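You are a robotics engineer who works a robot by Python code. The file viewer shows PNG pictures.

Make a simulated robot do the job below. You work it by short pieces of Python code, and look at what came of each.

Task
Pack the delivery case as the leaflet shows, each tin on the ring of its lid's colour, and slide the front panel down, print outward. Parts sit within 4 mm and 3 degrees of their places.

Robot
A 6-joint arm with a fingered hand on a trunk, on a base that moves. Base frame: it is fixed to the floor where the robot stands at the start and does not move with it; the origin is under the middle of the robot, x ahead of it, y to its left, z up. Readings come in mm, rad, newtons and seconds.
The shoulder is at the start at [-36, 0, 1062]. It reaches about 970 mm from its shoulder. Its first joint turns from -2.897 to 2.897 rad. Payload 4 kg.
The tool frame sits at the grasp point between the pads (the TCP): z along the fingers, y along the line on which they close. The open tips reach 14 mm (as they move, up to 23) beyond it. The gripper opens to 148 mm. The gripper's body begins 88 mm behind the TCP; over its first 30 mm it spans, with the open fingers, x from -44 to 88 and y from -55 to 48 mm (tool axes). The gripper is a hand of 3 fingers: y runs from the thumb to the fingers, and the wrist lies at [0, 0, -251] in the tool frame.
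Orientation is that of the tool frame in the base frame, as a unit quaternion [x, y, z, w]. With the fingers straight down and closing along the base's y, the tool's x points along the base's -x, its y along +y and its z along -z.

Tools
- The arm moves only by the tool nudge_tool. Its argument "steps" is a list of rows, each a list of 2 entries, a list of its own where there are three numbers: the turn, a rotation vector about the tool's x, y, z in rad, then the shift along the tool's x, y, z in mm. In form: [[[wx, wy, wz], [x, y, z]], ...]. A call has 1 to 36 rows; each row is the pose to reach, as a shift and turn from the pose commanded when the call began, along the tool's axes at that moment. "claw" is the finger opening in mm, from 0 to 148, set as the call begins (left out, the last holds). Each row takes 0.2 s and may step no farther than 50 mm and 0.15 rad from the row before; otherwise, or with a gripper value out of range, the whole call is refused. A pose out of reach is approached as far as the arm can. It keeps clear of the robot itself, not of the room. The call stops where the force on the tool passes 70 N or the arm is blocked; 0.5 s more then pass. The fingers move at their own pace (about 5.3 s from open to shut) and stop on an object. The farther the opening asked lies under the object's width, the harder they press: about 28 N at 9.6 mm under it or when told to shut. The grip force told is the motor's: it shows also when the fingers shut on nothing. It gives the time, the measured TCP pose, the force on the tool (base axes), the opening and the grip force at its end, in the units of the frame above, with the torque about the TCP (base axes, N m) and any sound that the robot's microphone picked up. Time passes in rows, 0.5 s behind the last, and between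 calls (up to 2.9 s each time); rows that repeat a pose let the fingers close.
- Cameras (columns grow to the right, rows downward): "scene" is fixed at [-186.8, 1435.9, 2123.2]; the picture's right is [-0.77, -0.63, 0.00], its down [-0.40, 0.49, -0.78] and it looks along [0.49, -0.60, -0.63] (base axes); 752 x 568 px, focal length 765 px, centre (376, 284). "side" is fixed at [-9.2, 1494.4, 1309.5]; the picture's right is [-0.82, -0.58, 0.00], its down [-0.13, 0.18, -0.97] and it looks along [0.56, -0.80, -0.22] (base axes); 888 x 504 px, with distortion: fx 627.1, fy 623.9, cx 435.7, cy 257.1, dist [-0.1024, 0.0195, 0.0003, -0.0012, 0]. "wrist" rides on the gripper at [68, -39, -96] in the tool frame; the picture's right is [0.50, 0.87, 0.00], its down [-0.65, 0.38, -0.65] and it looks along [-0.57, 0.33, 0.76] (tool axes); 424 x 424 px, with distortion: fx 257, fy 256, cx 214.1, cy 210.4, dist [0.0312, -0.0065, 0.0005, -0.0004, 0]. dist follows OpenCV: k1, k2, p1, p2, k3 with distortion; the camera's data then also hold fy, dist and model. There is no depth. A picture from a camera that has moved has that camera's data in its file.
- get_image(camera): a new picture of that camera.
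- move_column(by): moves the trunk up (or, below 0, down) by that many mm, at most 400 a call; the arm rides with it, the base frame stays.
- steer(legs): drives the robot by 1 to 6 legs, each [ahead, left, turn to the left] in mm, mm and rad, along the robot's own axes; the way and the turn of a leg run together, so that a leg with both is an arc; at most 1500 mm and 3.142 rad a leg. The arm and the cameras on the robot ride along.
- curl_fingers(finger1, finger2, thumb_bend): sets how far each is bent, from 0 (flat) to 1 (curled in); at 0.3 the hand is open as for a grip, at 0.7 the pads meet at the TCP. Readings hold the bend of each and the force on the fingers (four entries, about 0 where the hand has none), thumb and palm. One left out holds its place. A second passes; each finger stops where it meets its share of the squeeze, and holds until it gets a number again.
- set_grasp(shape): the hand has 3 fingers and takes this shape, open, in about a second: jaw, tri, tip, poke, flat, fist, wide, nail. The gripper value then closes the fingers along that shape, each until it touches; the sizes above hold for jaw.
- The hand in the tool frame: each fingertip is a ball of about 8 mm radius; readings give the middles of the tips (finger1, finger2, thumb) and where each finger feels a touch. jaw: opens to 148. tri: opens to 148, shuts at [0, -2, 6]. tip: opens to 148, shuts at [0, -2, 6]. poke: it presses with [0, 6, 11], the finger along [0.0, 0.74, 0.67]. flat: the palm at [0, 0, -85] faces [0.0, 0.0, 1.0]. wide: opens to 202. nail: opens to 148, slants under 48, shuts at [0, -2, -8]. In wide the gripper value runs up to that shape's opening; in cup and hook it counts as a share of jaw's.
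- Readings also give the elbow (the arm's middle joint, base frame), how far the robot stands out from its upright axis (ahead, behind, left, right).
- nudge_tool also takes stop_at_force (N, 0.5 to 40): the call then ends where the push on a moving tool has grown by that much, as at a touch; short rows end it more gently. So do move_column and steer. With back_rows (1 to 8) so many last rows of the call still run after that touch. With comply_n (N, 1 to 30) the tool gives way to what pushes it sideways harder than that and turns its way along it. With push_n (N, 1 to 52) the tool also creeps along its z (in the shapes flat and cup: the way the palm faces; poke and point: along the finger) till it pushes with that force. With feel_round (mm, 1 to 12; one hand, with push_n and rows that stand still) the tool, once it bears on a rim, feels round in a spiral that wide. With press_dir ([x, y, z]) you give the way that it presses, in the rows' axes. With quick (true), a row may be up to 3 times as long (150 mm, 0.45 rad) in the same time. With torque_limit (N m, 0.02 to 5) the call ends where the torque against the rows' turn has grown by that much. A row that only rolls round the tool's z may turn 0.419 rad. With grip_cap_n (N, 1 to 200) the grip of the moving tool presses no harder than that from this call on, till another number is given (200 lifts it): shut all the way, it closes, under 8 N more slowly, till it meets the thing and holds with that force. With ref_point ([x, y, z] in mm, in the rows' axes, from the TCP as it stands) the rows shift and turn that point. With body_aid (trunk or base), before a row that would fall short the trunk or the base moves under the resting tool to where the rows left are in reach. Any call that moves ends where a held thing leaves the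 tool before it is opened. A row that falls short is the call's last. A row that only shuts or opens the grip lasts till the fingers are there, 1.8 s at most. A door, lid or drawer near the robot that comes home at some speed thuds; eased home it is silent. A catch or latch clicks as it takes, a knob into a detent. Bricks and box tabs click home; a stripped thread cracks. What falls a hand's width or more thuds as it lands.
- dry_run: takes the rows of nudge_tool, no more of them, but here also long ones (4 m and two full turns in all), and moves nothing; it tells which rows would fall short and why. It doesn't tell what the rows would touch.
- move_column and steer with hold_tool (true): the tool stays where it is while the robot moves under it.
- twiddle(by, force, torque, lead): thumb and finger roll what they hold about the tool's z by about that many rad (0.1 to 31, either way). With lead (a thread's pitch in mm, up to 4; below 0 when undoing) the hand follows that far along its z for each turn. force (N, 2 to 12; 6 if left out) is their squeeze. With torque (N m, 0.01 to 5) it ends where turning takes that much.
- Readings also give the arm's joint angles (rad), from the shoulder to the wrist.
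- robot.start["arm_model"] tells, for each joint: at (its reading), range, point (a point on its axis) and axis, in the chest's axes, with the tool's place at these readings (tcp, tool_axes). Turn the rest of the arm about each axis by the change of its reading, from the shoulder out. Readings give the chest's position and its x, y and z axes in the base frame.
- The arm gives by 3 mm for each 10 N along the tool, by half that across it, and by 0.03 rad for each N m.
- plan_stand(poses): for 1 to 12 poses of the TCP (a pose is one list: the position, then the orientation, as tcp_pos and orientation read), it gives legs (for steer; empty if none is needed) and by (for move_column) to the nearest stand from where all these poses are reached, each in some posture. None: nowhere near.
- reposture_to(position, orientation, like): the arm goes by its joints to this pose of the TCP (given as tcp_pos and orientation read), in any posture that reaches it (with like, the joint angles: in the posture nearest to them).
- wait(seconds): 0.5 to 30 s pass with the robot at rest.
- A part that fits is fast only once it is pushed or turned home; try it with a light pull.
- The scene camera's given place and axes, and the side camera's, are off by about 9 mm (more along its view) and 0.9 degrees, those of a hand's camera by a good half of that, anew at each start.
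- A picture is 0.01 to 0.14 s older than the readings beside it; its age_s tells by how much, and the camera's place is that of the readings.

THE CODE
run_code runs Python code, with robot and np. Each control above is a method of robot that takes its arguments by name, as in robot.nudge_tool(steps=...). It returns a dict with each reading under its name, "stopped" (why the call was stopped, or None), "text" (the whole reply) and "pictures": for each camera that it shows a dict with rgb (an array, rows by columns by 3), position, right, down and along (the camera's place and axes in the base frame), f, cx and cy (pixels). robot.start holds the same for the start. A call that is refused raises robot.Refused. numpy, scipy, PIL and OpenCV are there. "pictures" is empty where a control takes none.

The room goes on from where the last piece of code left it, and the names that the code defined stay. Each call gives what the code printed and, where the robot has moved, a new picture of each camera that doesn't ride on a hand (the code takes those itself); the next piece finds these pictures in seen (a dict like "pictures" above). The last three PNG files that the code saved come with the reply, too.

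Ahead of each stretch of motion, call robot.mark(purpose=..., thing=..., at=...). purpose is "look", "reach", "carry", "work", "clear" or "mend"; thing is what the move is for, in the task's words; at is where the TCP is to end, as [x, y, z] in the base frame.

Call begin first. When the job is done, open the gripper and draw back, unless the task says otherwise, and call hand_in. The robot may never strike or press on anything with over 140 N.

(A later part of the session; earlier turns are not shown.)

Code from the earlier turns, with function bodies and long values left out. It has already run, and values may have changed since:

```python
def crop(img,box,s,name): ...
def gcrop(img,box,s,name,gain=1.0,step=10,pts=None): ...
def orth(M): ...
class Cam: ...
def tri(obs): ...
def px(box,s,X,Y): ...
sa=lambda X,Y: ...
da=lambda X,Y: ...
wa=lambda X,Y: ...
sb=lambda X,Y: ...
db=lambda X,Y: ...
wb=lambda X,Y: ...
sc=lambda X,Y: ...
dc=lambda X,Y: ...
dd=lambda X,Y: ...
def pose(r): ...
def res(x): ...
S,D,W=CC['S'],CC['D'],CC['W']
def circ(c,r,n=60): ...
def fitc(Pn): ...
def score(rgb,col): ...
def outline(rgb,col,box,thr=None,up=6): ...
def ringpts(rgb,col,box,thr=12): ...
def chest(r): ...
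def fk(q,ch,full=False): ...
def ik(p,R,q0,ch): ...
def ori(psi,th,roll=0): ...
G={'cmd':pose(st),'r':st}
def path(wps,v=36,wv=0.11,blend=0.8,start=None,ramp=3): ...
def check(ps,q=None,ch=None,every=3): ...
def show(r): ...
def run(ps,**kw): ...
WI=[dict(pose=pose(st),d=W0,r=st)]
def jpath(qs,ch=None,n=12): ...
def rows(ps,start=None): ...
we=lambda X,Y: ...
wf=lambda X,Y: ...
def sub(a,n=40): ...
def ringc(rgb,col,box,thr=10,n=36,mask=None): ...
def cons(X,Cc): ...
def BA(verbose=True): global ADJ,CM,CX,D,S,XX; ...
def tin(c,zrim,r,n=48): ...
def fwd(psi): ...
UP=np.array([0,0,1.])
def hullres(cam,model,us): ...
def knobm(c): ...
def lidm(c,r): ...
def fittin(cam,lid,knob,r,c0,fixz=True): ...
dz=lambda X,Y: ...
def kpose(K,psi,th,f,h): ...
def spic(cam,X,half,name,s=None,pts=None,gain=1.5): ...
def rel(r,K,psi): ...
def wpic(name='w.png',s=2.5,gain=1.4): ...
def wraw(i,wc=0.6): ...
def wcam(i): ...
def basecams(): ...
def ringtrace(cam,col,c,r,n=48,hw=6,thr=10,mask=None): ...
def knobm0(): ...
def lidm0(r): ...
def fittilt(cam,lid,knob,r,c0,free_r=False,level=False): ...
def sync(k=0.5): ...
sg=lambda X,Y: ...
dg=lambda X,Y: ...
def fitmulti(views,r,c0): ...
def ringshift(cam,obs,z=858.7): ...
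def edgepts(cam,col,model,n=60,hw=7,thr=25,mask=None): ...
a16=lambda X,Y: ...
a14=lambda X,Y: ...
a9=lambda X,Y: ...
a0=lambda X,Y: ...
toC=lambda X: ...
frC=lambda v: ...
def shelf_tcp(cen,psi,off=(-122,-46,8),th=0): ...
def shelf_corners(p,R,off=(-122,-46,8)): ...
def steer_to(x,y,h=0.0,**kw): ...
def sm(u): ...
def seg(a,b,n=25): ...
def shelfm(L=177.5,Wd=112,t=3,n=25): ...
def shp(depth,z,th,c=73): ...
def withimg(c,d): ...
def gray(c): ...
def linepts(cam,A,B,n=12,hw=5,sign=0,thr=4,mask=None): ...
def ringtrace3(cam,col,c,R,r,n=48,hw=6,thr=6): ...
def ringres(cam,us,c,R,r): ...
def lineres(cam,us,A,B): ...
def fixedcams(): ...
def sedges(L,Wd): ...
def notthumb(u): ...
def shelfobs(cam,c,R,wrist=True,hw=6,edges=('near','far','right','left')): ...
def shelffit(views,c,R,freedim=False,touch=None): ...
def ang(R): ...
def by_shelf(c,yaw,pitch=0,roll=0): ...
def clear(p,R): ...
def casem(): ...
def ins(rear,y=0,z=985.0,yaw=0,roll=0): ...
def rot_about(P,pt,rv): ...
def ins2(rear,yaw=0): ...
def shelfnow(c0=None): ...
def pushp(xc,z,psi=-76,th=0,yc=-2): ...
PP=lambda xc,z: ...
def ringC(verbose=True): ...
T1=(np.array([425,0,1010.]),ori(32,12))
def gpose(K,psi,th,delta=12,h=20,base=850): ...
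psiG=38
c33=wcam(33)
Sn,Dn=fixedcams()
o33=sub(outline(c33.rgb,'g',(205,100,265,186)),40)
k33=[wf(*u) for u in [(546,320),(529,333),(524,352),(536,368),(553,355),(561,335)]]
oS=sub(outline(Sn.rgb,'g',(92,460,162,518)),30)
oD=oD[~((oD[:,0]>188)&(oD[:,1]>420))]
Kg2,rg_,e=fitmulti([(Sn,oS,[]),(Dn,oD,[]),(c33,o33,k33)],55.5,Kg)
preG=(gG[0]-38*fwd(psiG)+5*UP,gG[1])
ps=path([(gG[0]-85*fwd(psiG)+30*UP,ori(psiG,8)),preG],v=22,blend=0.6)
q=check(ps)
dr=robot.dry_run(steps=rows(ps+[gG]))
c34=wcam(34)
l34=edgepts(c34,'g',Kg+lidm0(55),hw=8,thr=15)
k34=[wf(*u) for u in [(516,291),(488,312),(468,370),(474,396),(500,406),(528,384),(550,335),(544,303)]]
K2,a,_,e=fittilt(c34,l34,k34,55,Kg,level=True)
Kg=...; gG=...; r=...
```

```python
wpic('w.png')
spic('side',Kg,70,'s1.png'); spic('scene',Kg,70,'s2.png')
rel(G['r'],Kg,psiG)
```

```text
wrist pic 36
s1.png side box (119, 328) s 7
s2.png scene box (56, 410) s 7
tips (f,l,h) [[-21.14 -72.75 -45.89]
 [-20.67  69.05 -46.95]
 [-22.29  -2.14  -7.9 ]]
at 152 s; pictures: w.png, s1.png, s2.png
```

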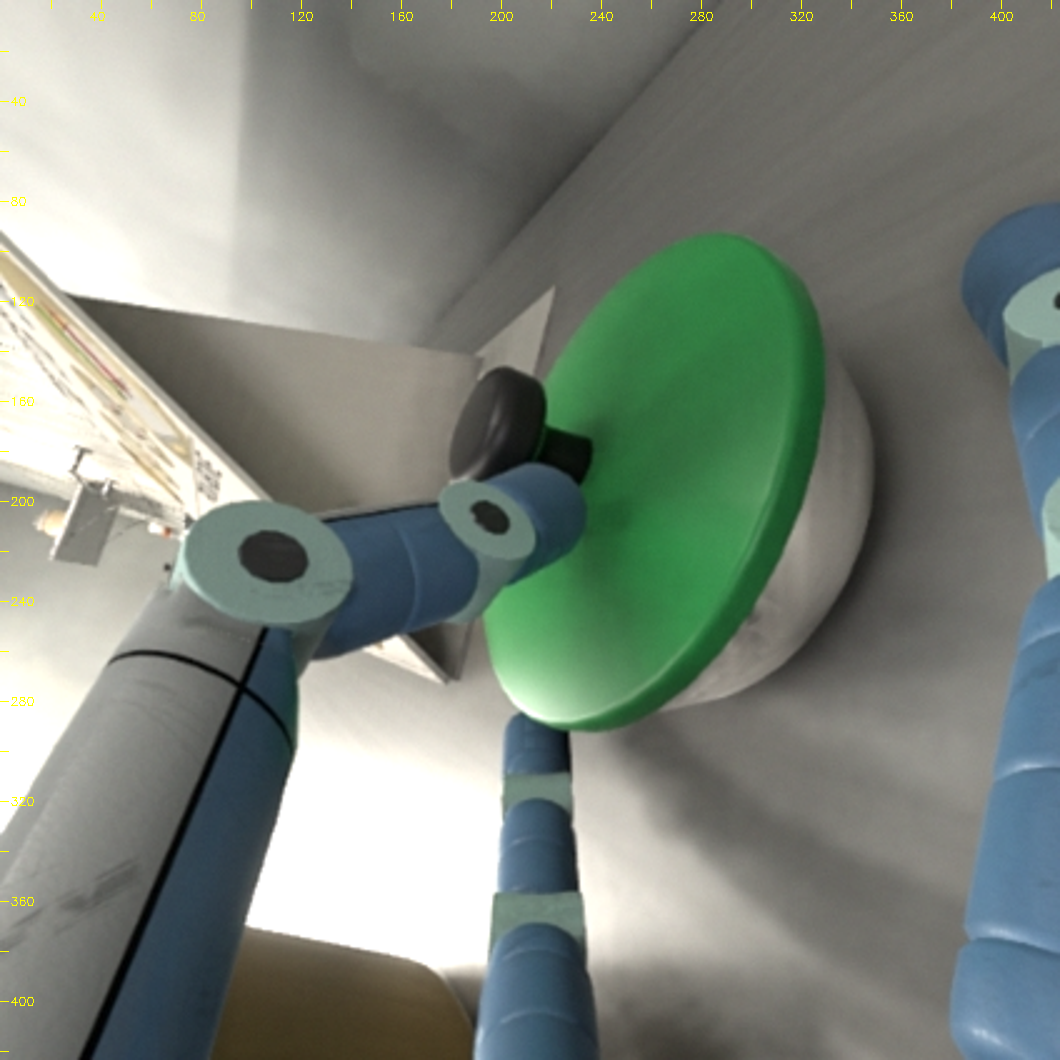

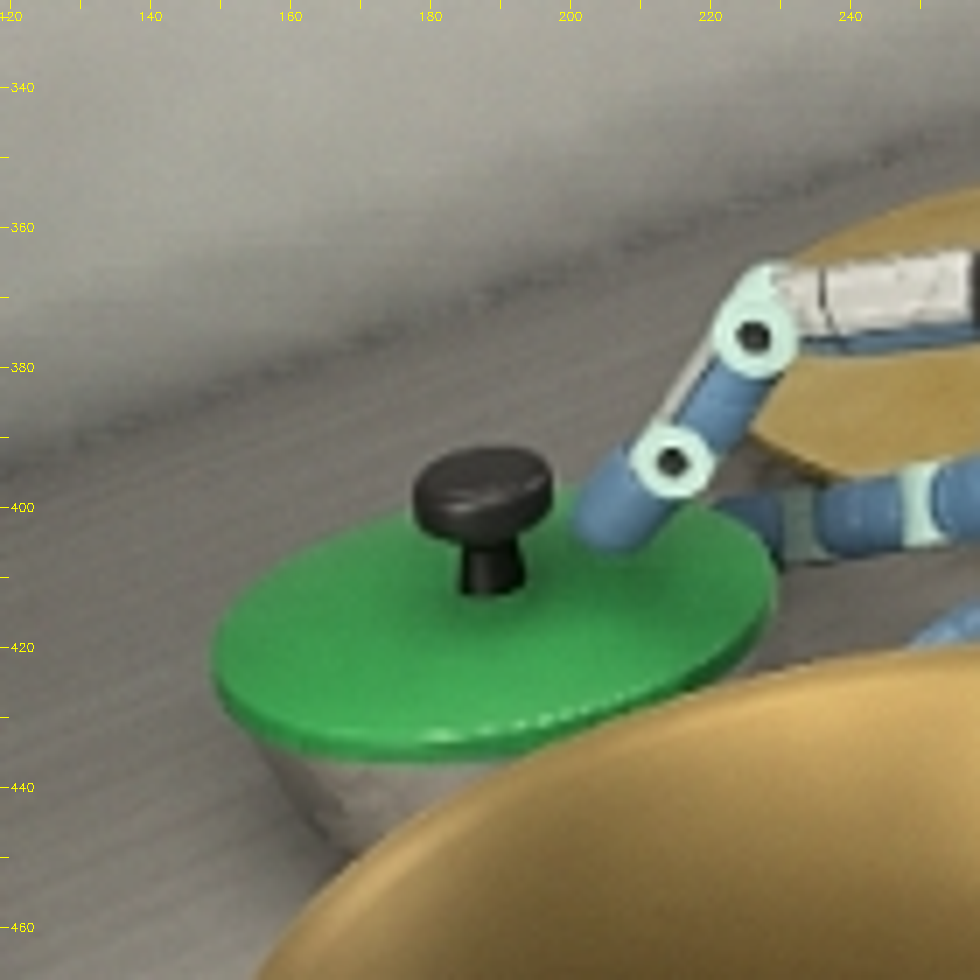

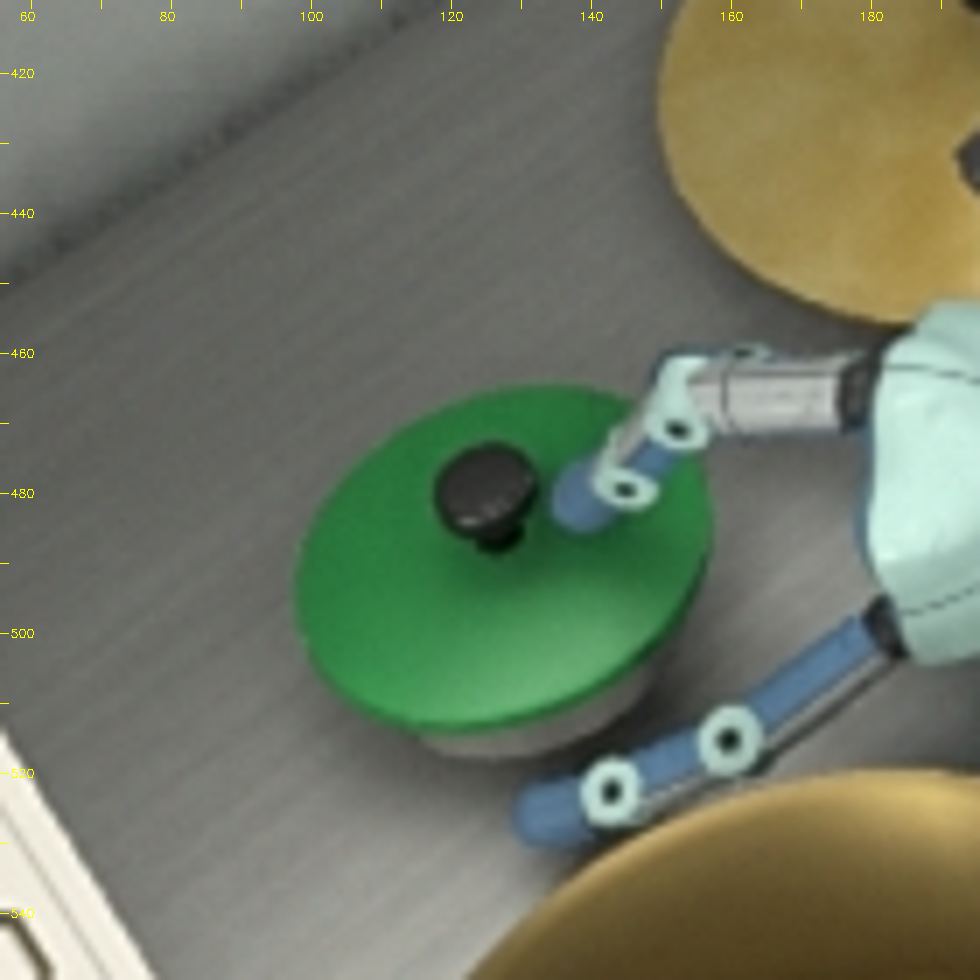

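```python
robot.mark(purpose='reach',thing='green tin',at=[float(v) for v in gG[0]])
r=robot.curl_fingers(finger1=0.5,finger2=0.5,thumb_bend=0.9); G['r']=r; print(r['text']); rel(r,Kg,psiG)
wpic('w.png'); spic('side',Kg,70,'s1.png'); spic('scene',Kg,70,'s2.png')
```

```text
t: 152.8
tcp_pos: [724.8, 1017.5, 910.9]
orientation: [0.672, -0.327, 0.292, -0.598]
wrist_force: [1.7, 1.4, 6.2]
mean force: [0.52, -0.02, 2.28]
wrist_torque: [-0.01, 0.02, 0.0]
finger_gap: 52.0
finger_force: 3.5
shape: fingers
bend: [0.36, 0.37, 0.88]
finger forces: [0.1, 0.3, 0.1, 0.1, 6.5, 0.0]
fingertips: [[59.8, 35.0, 10.1], [-60.0, 35.0, 9.7], [0.1, 15.1, -10.9]]
touch: [-, -, [-2.0, 19.0, -3.6]]
joint angles: [-0.14, 0.935, 0.0, 1.405, 2.47, 0.916, 0.356]
elbow: [295.4, 824.9, 1198.5]
trunk travel left (down, up): [-214.0, 103.0]
robot x, y, heading: [-17.0, 778.4, 0.001]
stands out: [795.0, 306.0, 357.0, 260.0]
chest position: [-83.3, 779.6, 1066.8]
chest axes: [[0.9849, 0.0008, -0.1731], [-0.0008, 1.0, 0.0001], [0.1731, 0.0, 0.9849]]
tips (f,l,h) [[-14.69 -62.04 -35.92]
 [-15.16  57.76 -36.04]
 [-33.28  -2.32 -13.81]]
touch [-26.49  -0.22 -18.53]
wrist pic 37
s1.png side box (119, 328) s 7
s2.png scene box (56, 410) s 7
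at 153 s; pictures: scene, side, w.png, s1.png, s2.png
```

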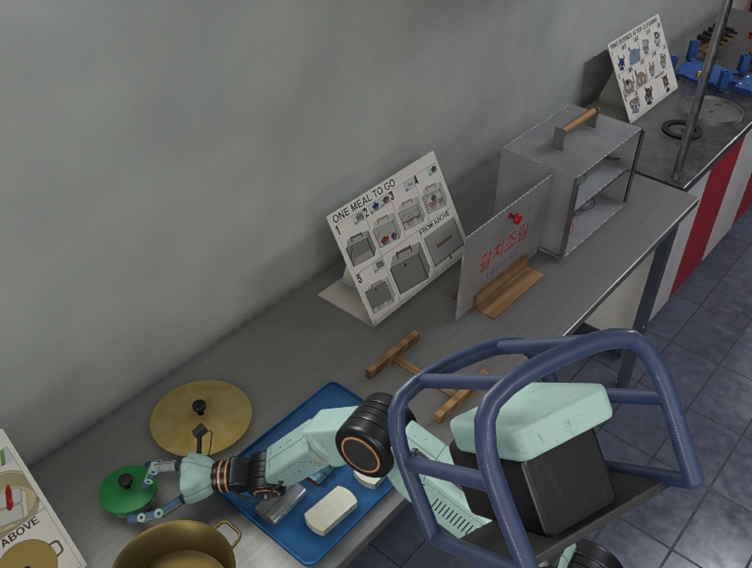

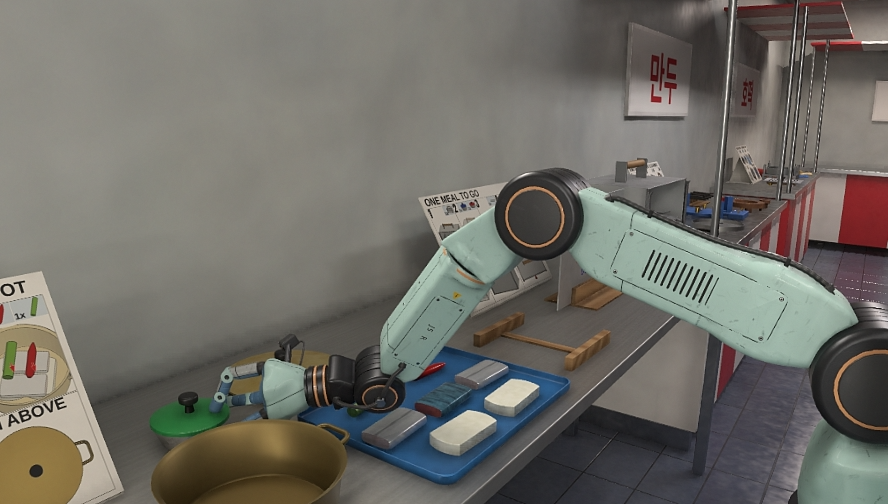

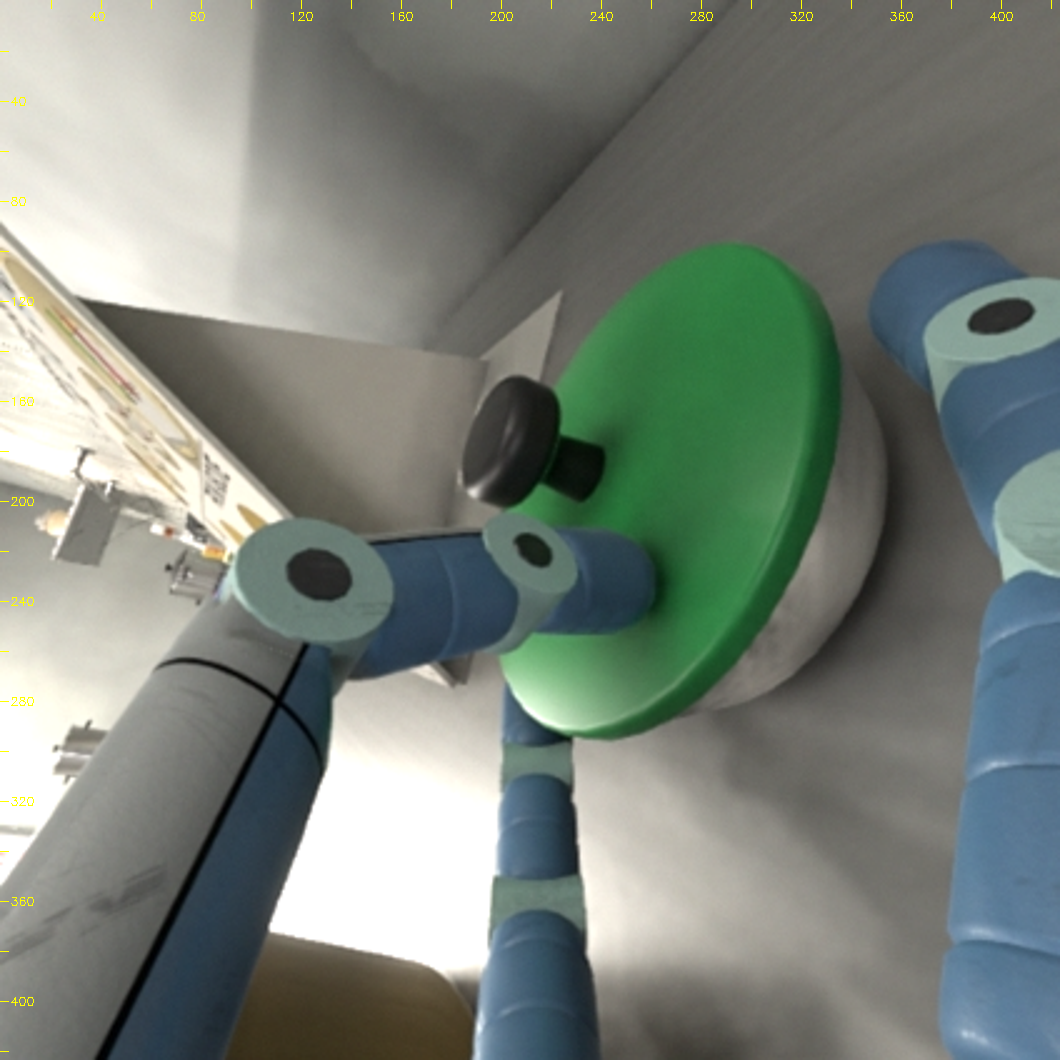

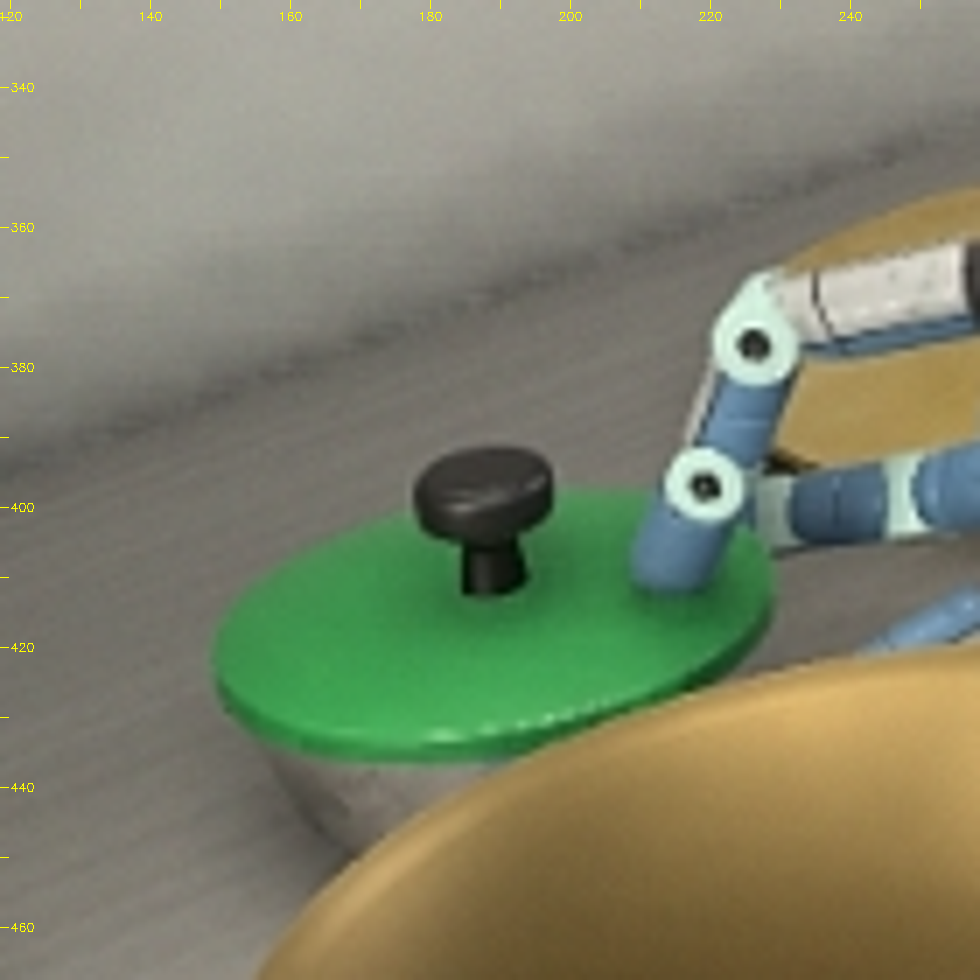

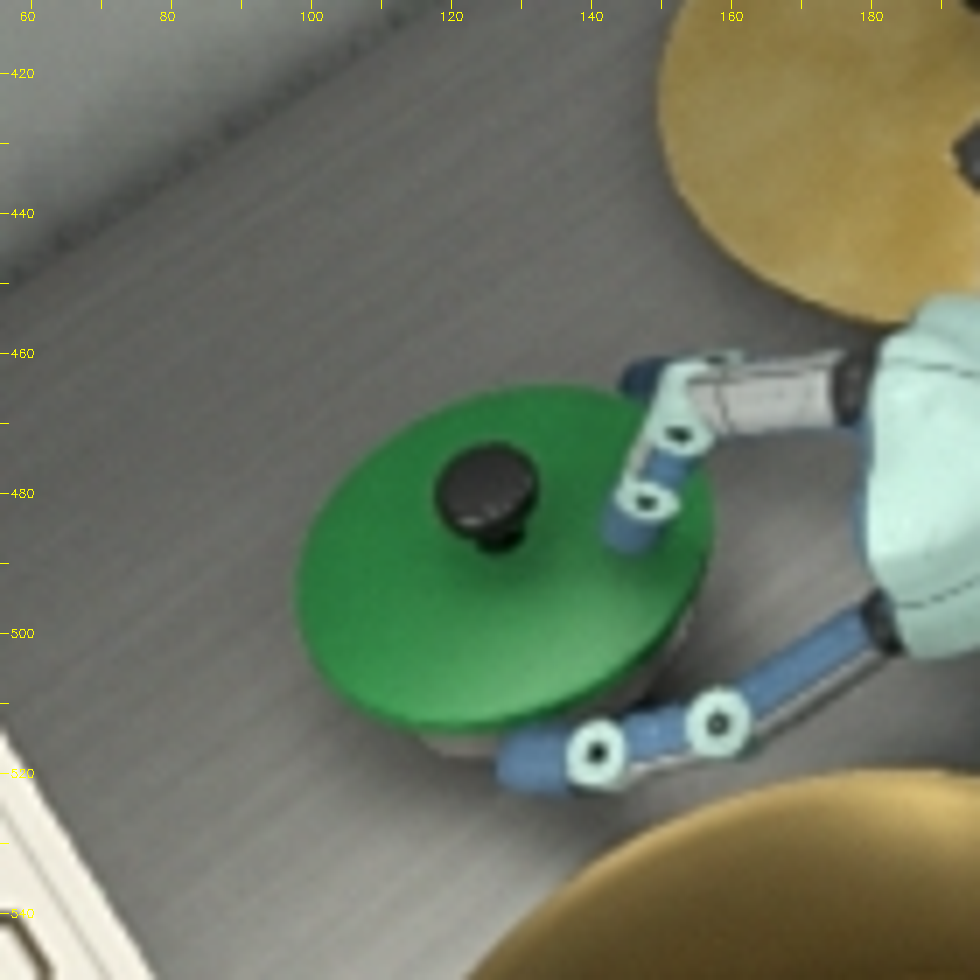

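```python
r=robot.wait(seconds=0.5); G['r']=r; print(r['text']); rel(r,Kg,psiG)
wpic('w.png'); spic('side',Kg,70,'s1.png'); spic('scene',Kg,70,'s2.png'); print(G['cmd'][0])
```

```text
t: 153.3
tcp_pos: [722.0, 1015.9, 910.5]
orientation: [0.672, -0.327, 0.292, -0.598]
wrist_force: [-1.0, -0.5, 7.2]
mean force: [0.35, 0.93, 6.82]
wrist_torque: [-0.09, 0.05, 0.0]
finger_gap: 48.5
finger_force: 5.6
shape: fingers
bend: [0.38, 0.37, 0.91]
finger forces: [0.0, 2.3, 0.0, 0.0, 8.8, 0.0]
fingertips: [[57.3, 33.8, 10.1], [-58.4, 34.1, 9.9], [0.1, 15.1, -10.9]]
touch: [-, [-54.1, 30.8, 10.6], [-2.2, 20.0, -3.3]]
joint angles: [-0.14, 0.934, 0.0, 1.407, 2.47, 0.916, 0.356]
elbow: [295.4, 823.7, 1194.3]
trunk travel left (down, up): [-214.0, 103.0]
robot x, y, heading: [-17.0, 778.4, 0.001]
stands out: [793.0, 306.0, 357.0, 260.0]
chest position: [-83.6, 779.5, 1066.8]
chest axes: [[0.9849, 0.0007, -0.1729], [-0.0007, 1.0, 0.0002], [0.1729, 0.0, 0.9849]]
tips (f,l,h) [[-17.74 -59.07 -35.13]
 [-18.05  56.63 -35.57]
 [-36.48  -1.86 -14.21]]
touch [-16.97  52.33 -32.36]
touch [-29.49   0.44 -19.96]
wrist pic 38
s1.png side box (119, 328) s 7
s2.png scene box (56, 410) s 7
[ 722.19 1018.24  905.25]
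at 153 s; pictures: scene, side, w.png, s1.png, s2.png
```

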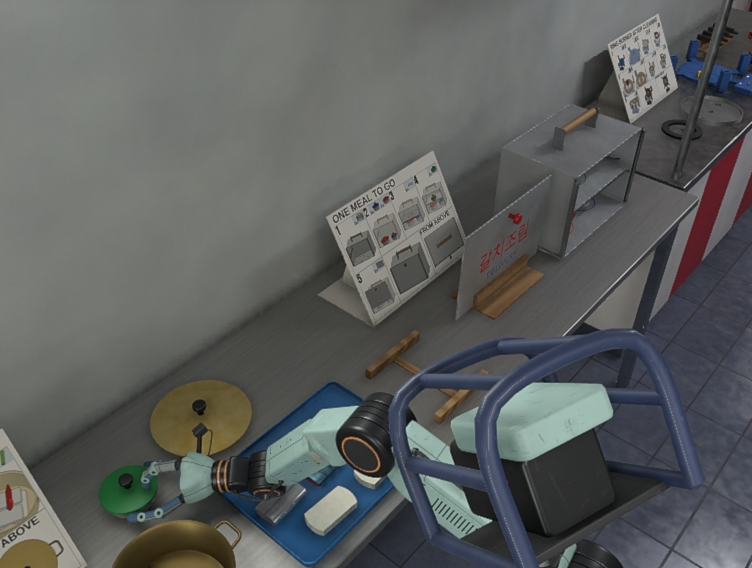

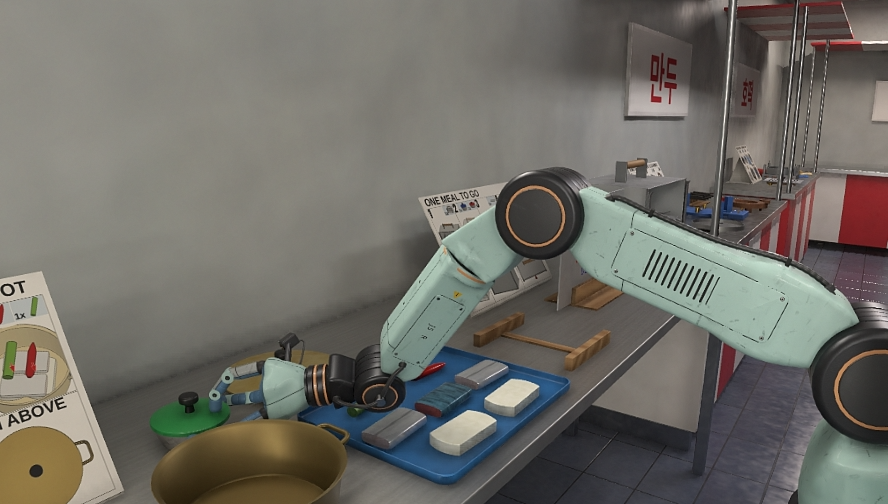

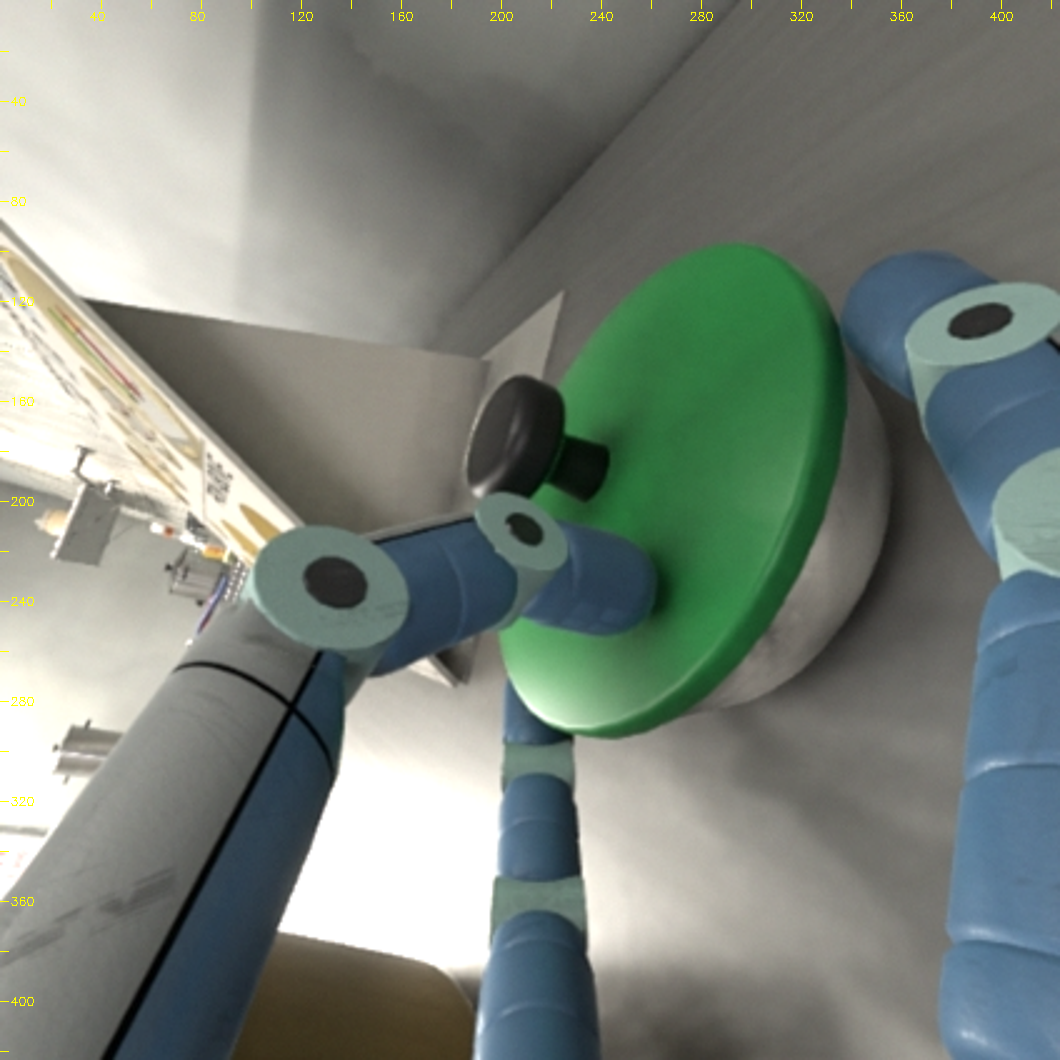

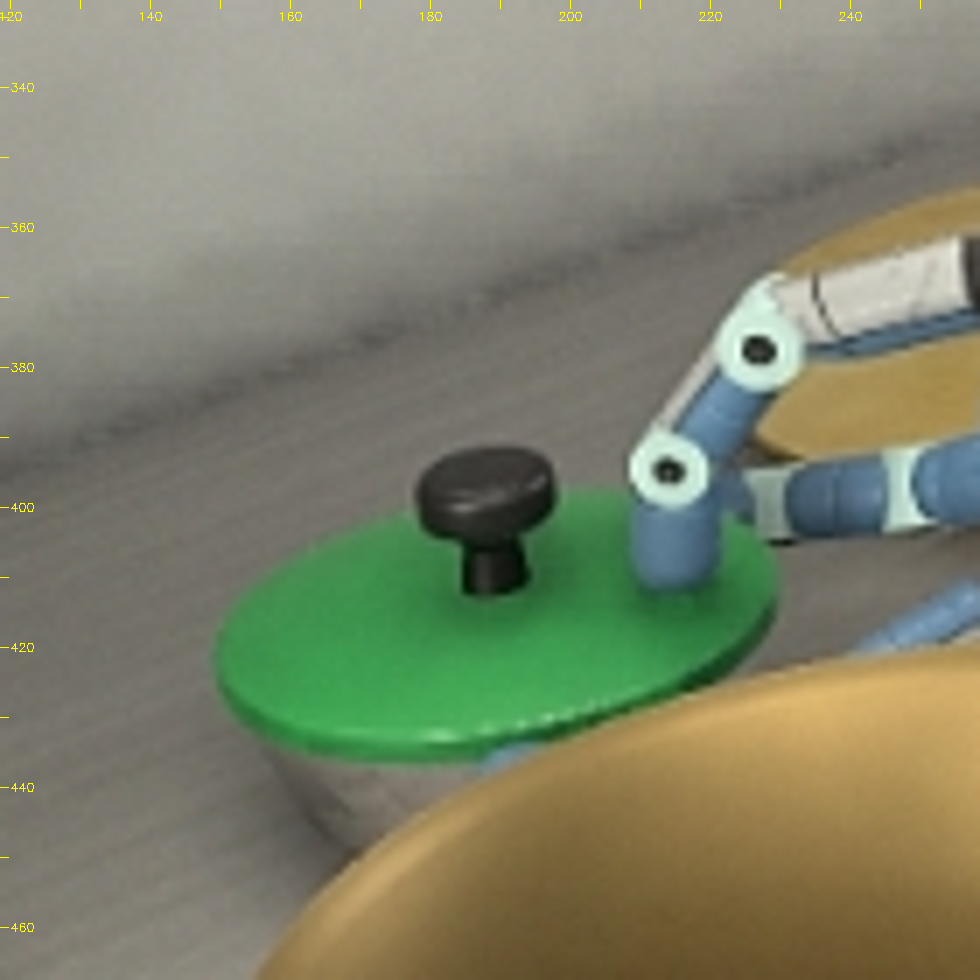

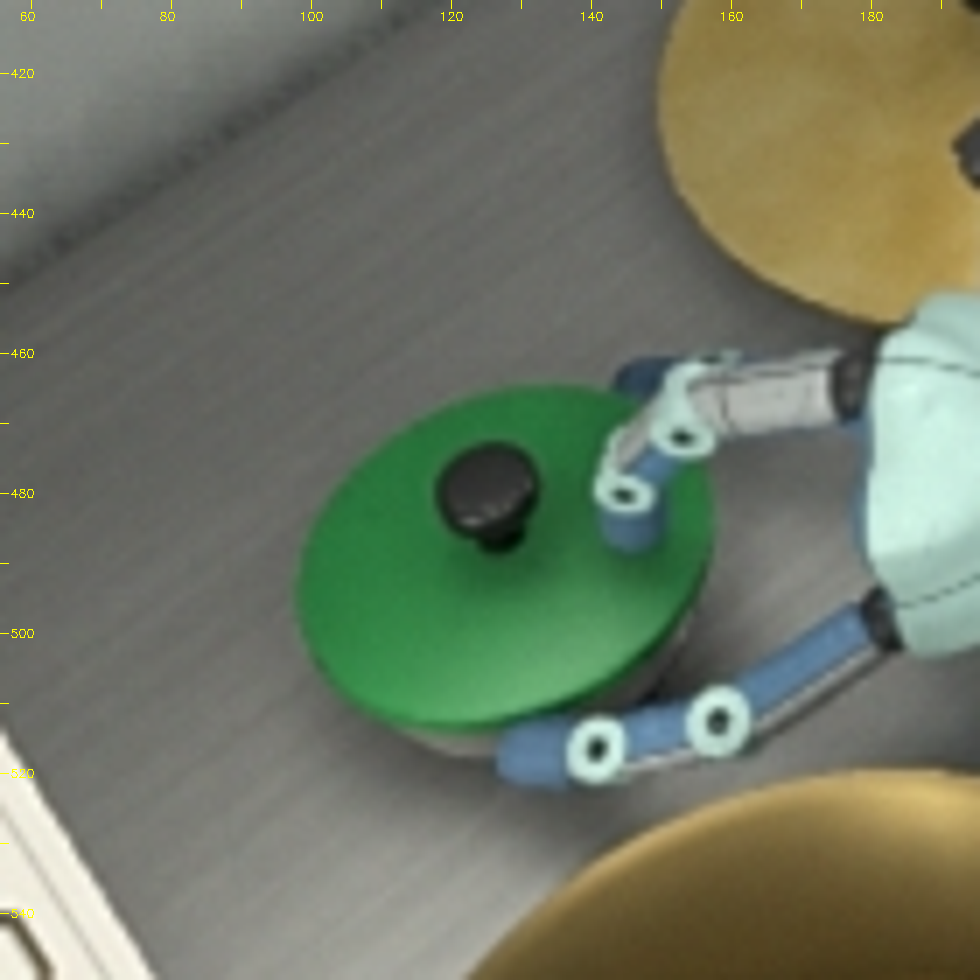

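```python
r=robot.curl_fingers(thumb_bend=0.83); G['r']=r; print(r['text']); rel(r,Kg,psiG)
wpic('w.png'); spic('side',Kg,70,'s1.png'); spic('scene',Kg,70,'s2.png')
```

```text
t: 154.6
tcp_pos: [723.0, 1017.4, 905.8]
orientation: [0.672, -0.328, 0.292, -0.597]
wrist_force: [0.2, 0.5, -0.1]
mean force: [-0.58, -0.55, 1.89]
wrist_torque: [-0.02, -0.02, 0.01]
finger_gap: 43.8
finger_force: 0.8
shape: fingers
bend: [0.41, 0.37, 0.82]
finger forces: [1.0, 0.3, 0.0, 0.0, 0.1, 0.0]
fingertips: [[52.5, 30.0, 9.7], [-59.1, 34.1, 9.4], [-0.8, 8.7, -5.8]]
touch: [[47.0, 26.3, 11.3], [-52.2, 30.8, 11.2], -]
joint angles: [-0.14, 0.939, 0.0, 1.407, 2.47, 0.916, 0.354]
elbow: [297.6, 827.7, 1194.4]
trunk travel left (down, up): [-214.0, 103.0]
robot x, y, heading: [-17.0, 778.4, 0.001]
stands out: [790.0, 305.0, 357.0, 260.0]
chest position: [-82.8, 779.6, 1066.8]
chest axes: [[0.9848, 0.0007, -0.1736], [-0.0007, 1.0, 0.0], [0.1736, 0.0001, 0.9848]]
tips (f,l,h) [[-16.15 -53.7  -36.06]
 [-16.78  57.9  -40.19]
 [-28.97  -0.36 -13.13]]
touch [-14.12 -48.2  -32.58]
touch [-14.62  51.   -37.12]
wrist pic 39
s1.png side box (119, 328) s 7
s2.png scene box (56, 410) s 7
at 155 s; pictures: scene, side, w.png, s1.png, s2.png
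```

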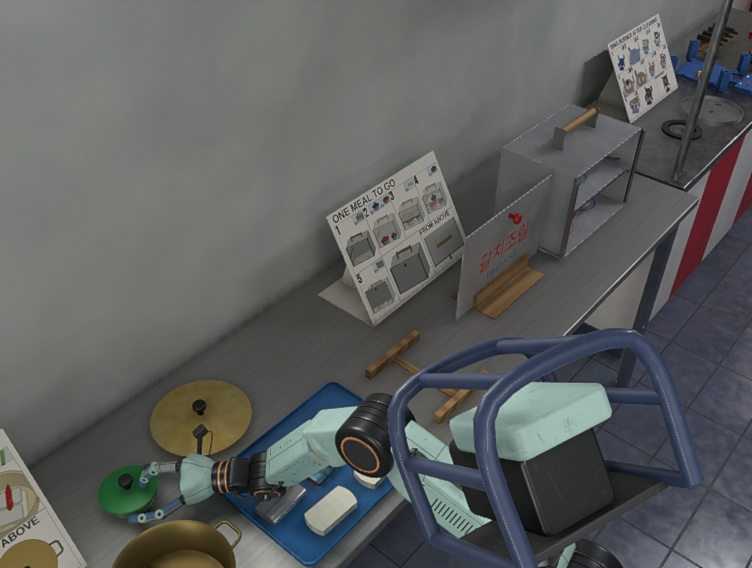

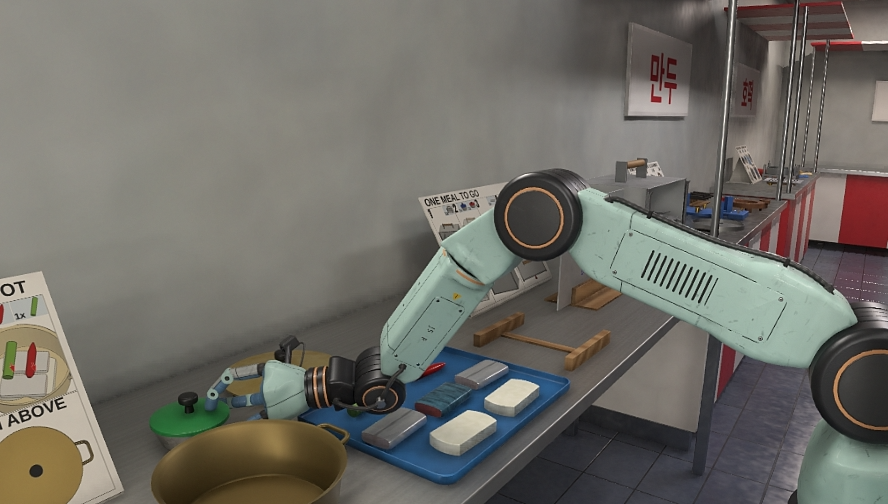

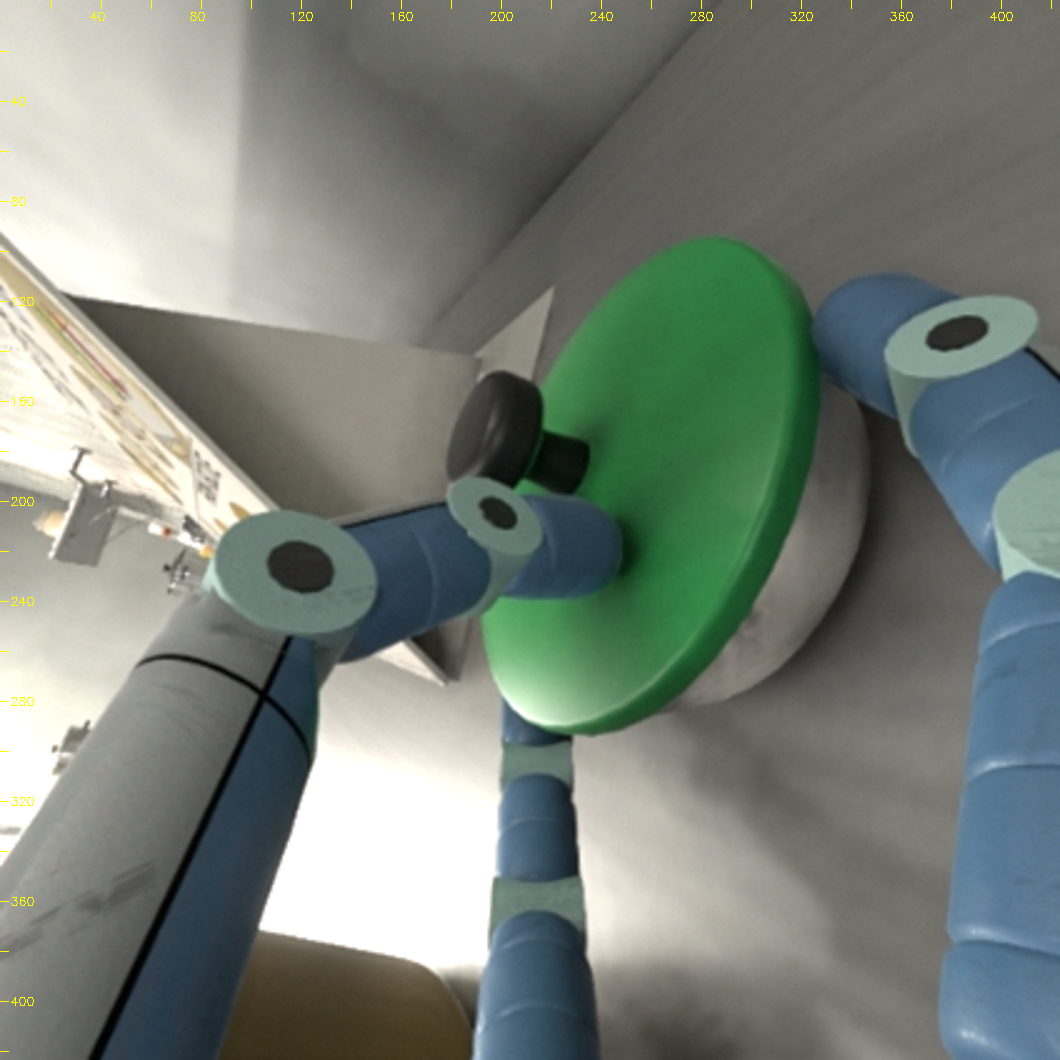

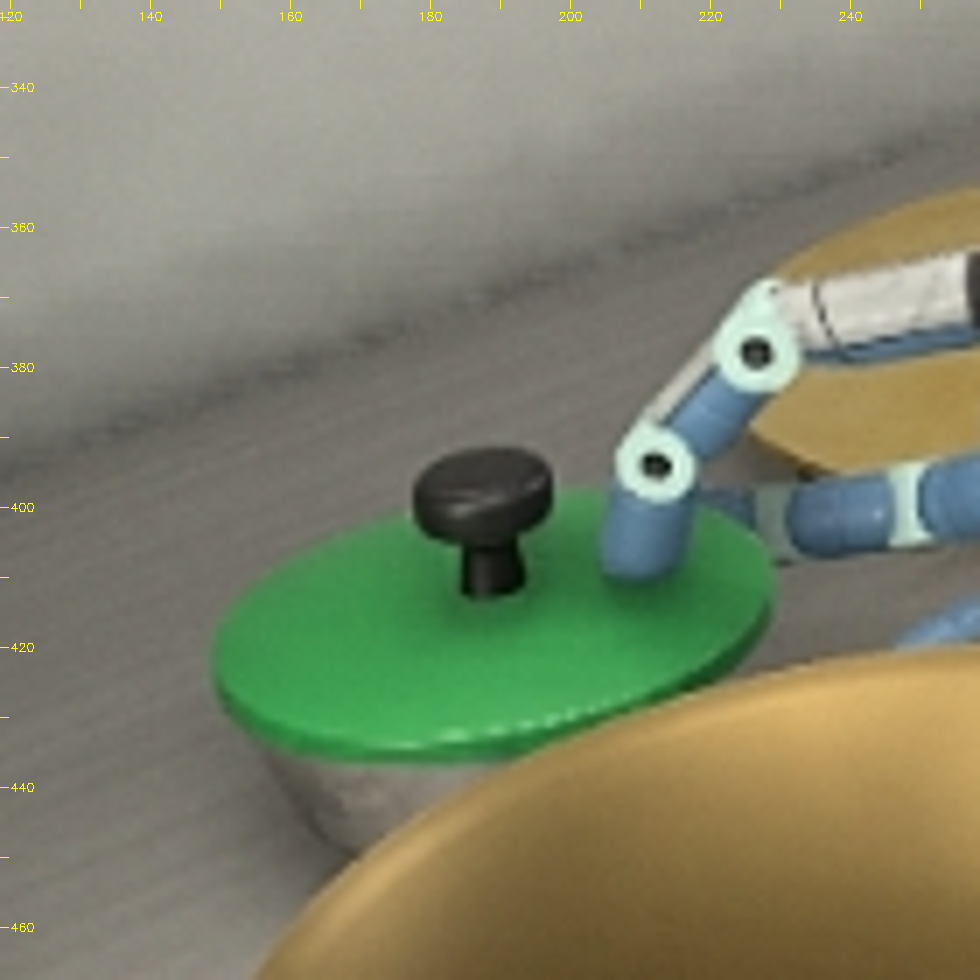

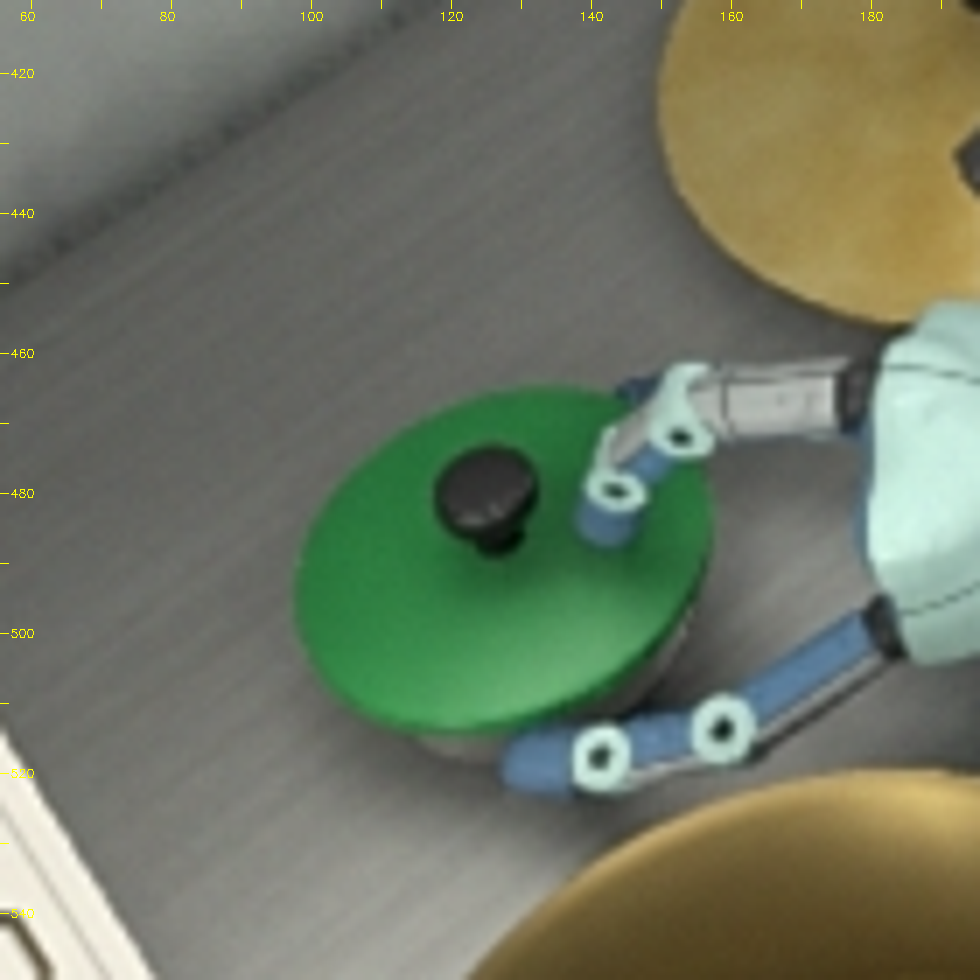

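```python
r=robot.curl_fingers(finger1=0.42,finger2=0.44,thumb_bend=0.84); G['r']=r; print(r['text']); rel(r,Kg,psiG)
wpic('w.png'); spic('side',Kg,70,'s1.png'); spic('scene',Kg,70,'s2.png')
```

```text
t: 155.9
tcp_pos: [723.7, 1017.0, 907.6]
orientation: [0.671, -0.327, 0.291, -0.598]
wrist_force: [-0.3, 0.6, 1.7]
mean force: [-0.17, -0.31, 0.35]
wrist_torque: [0.01, 0.02, 0.0]
finger_gap: 47.9
finger_force: 1.3
shape: fingers
bend: [0.39, 0.36, 0.82]
finger forces: [0.1, 0.0, 0.0, 0.0, 2.1, 0.0]
fingertips: [[56.9, 32.5, 7.0], [-60.6, 35.2, 7.6], [-0.1, 12.5, -9.4]]
touch: [-, -, [0.2, 18.6, -7.1]]
joint angles: [-0.14, 0.937, 0.0, 1.407, 2.47, 0.918, 0.354]
elbow: [297.6, 827.7, 1194.4]
trunk travel left (down, up): [-214.0, 103.0]
robot x, y, heading: [-17.0, 778.4, 0.001]
stands out: [791.0, 306.0, 357.0, 260.0]
chest position: [-83.0, 779.6, 1066.8]
chest axes: [[0.9849, 0.0007, -0.1734], [-0.0007, 1.0, 0.0], [0.1734, 0.0001, 0.9849]]
tips (f,l,h) [[-18.61 -58.79 -36.49]
 [-18.46  58.71 -39.18]
 [-32.66  -1.82 -14.71]]
touch [-31.08  -2.11 -21.03]
wrist pic 40
s1.png side box (119, 328) s 7
s2.png scene box (56, 410) s 7
at 156 s; pictures: scene, side, w.png, s1.png, s2.png
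```

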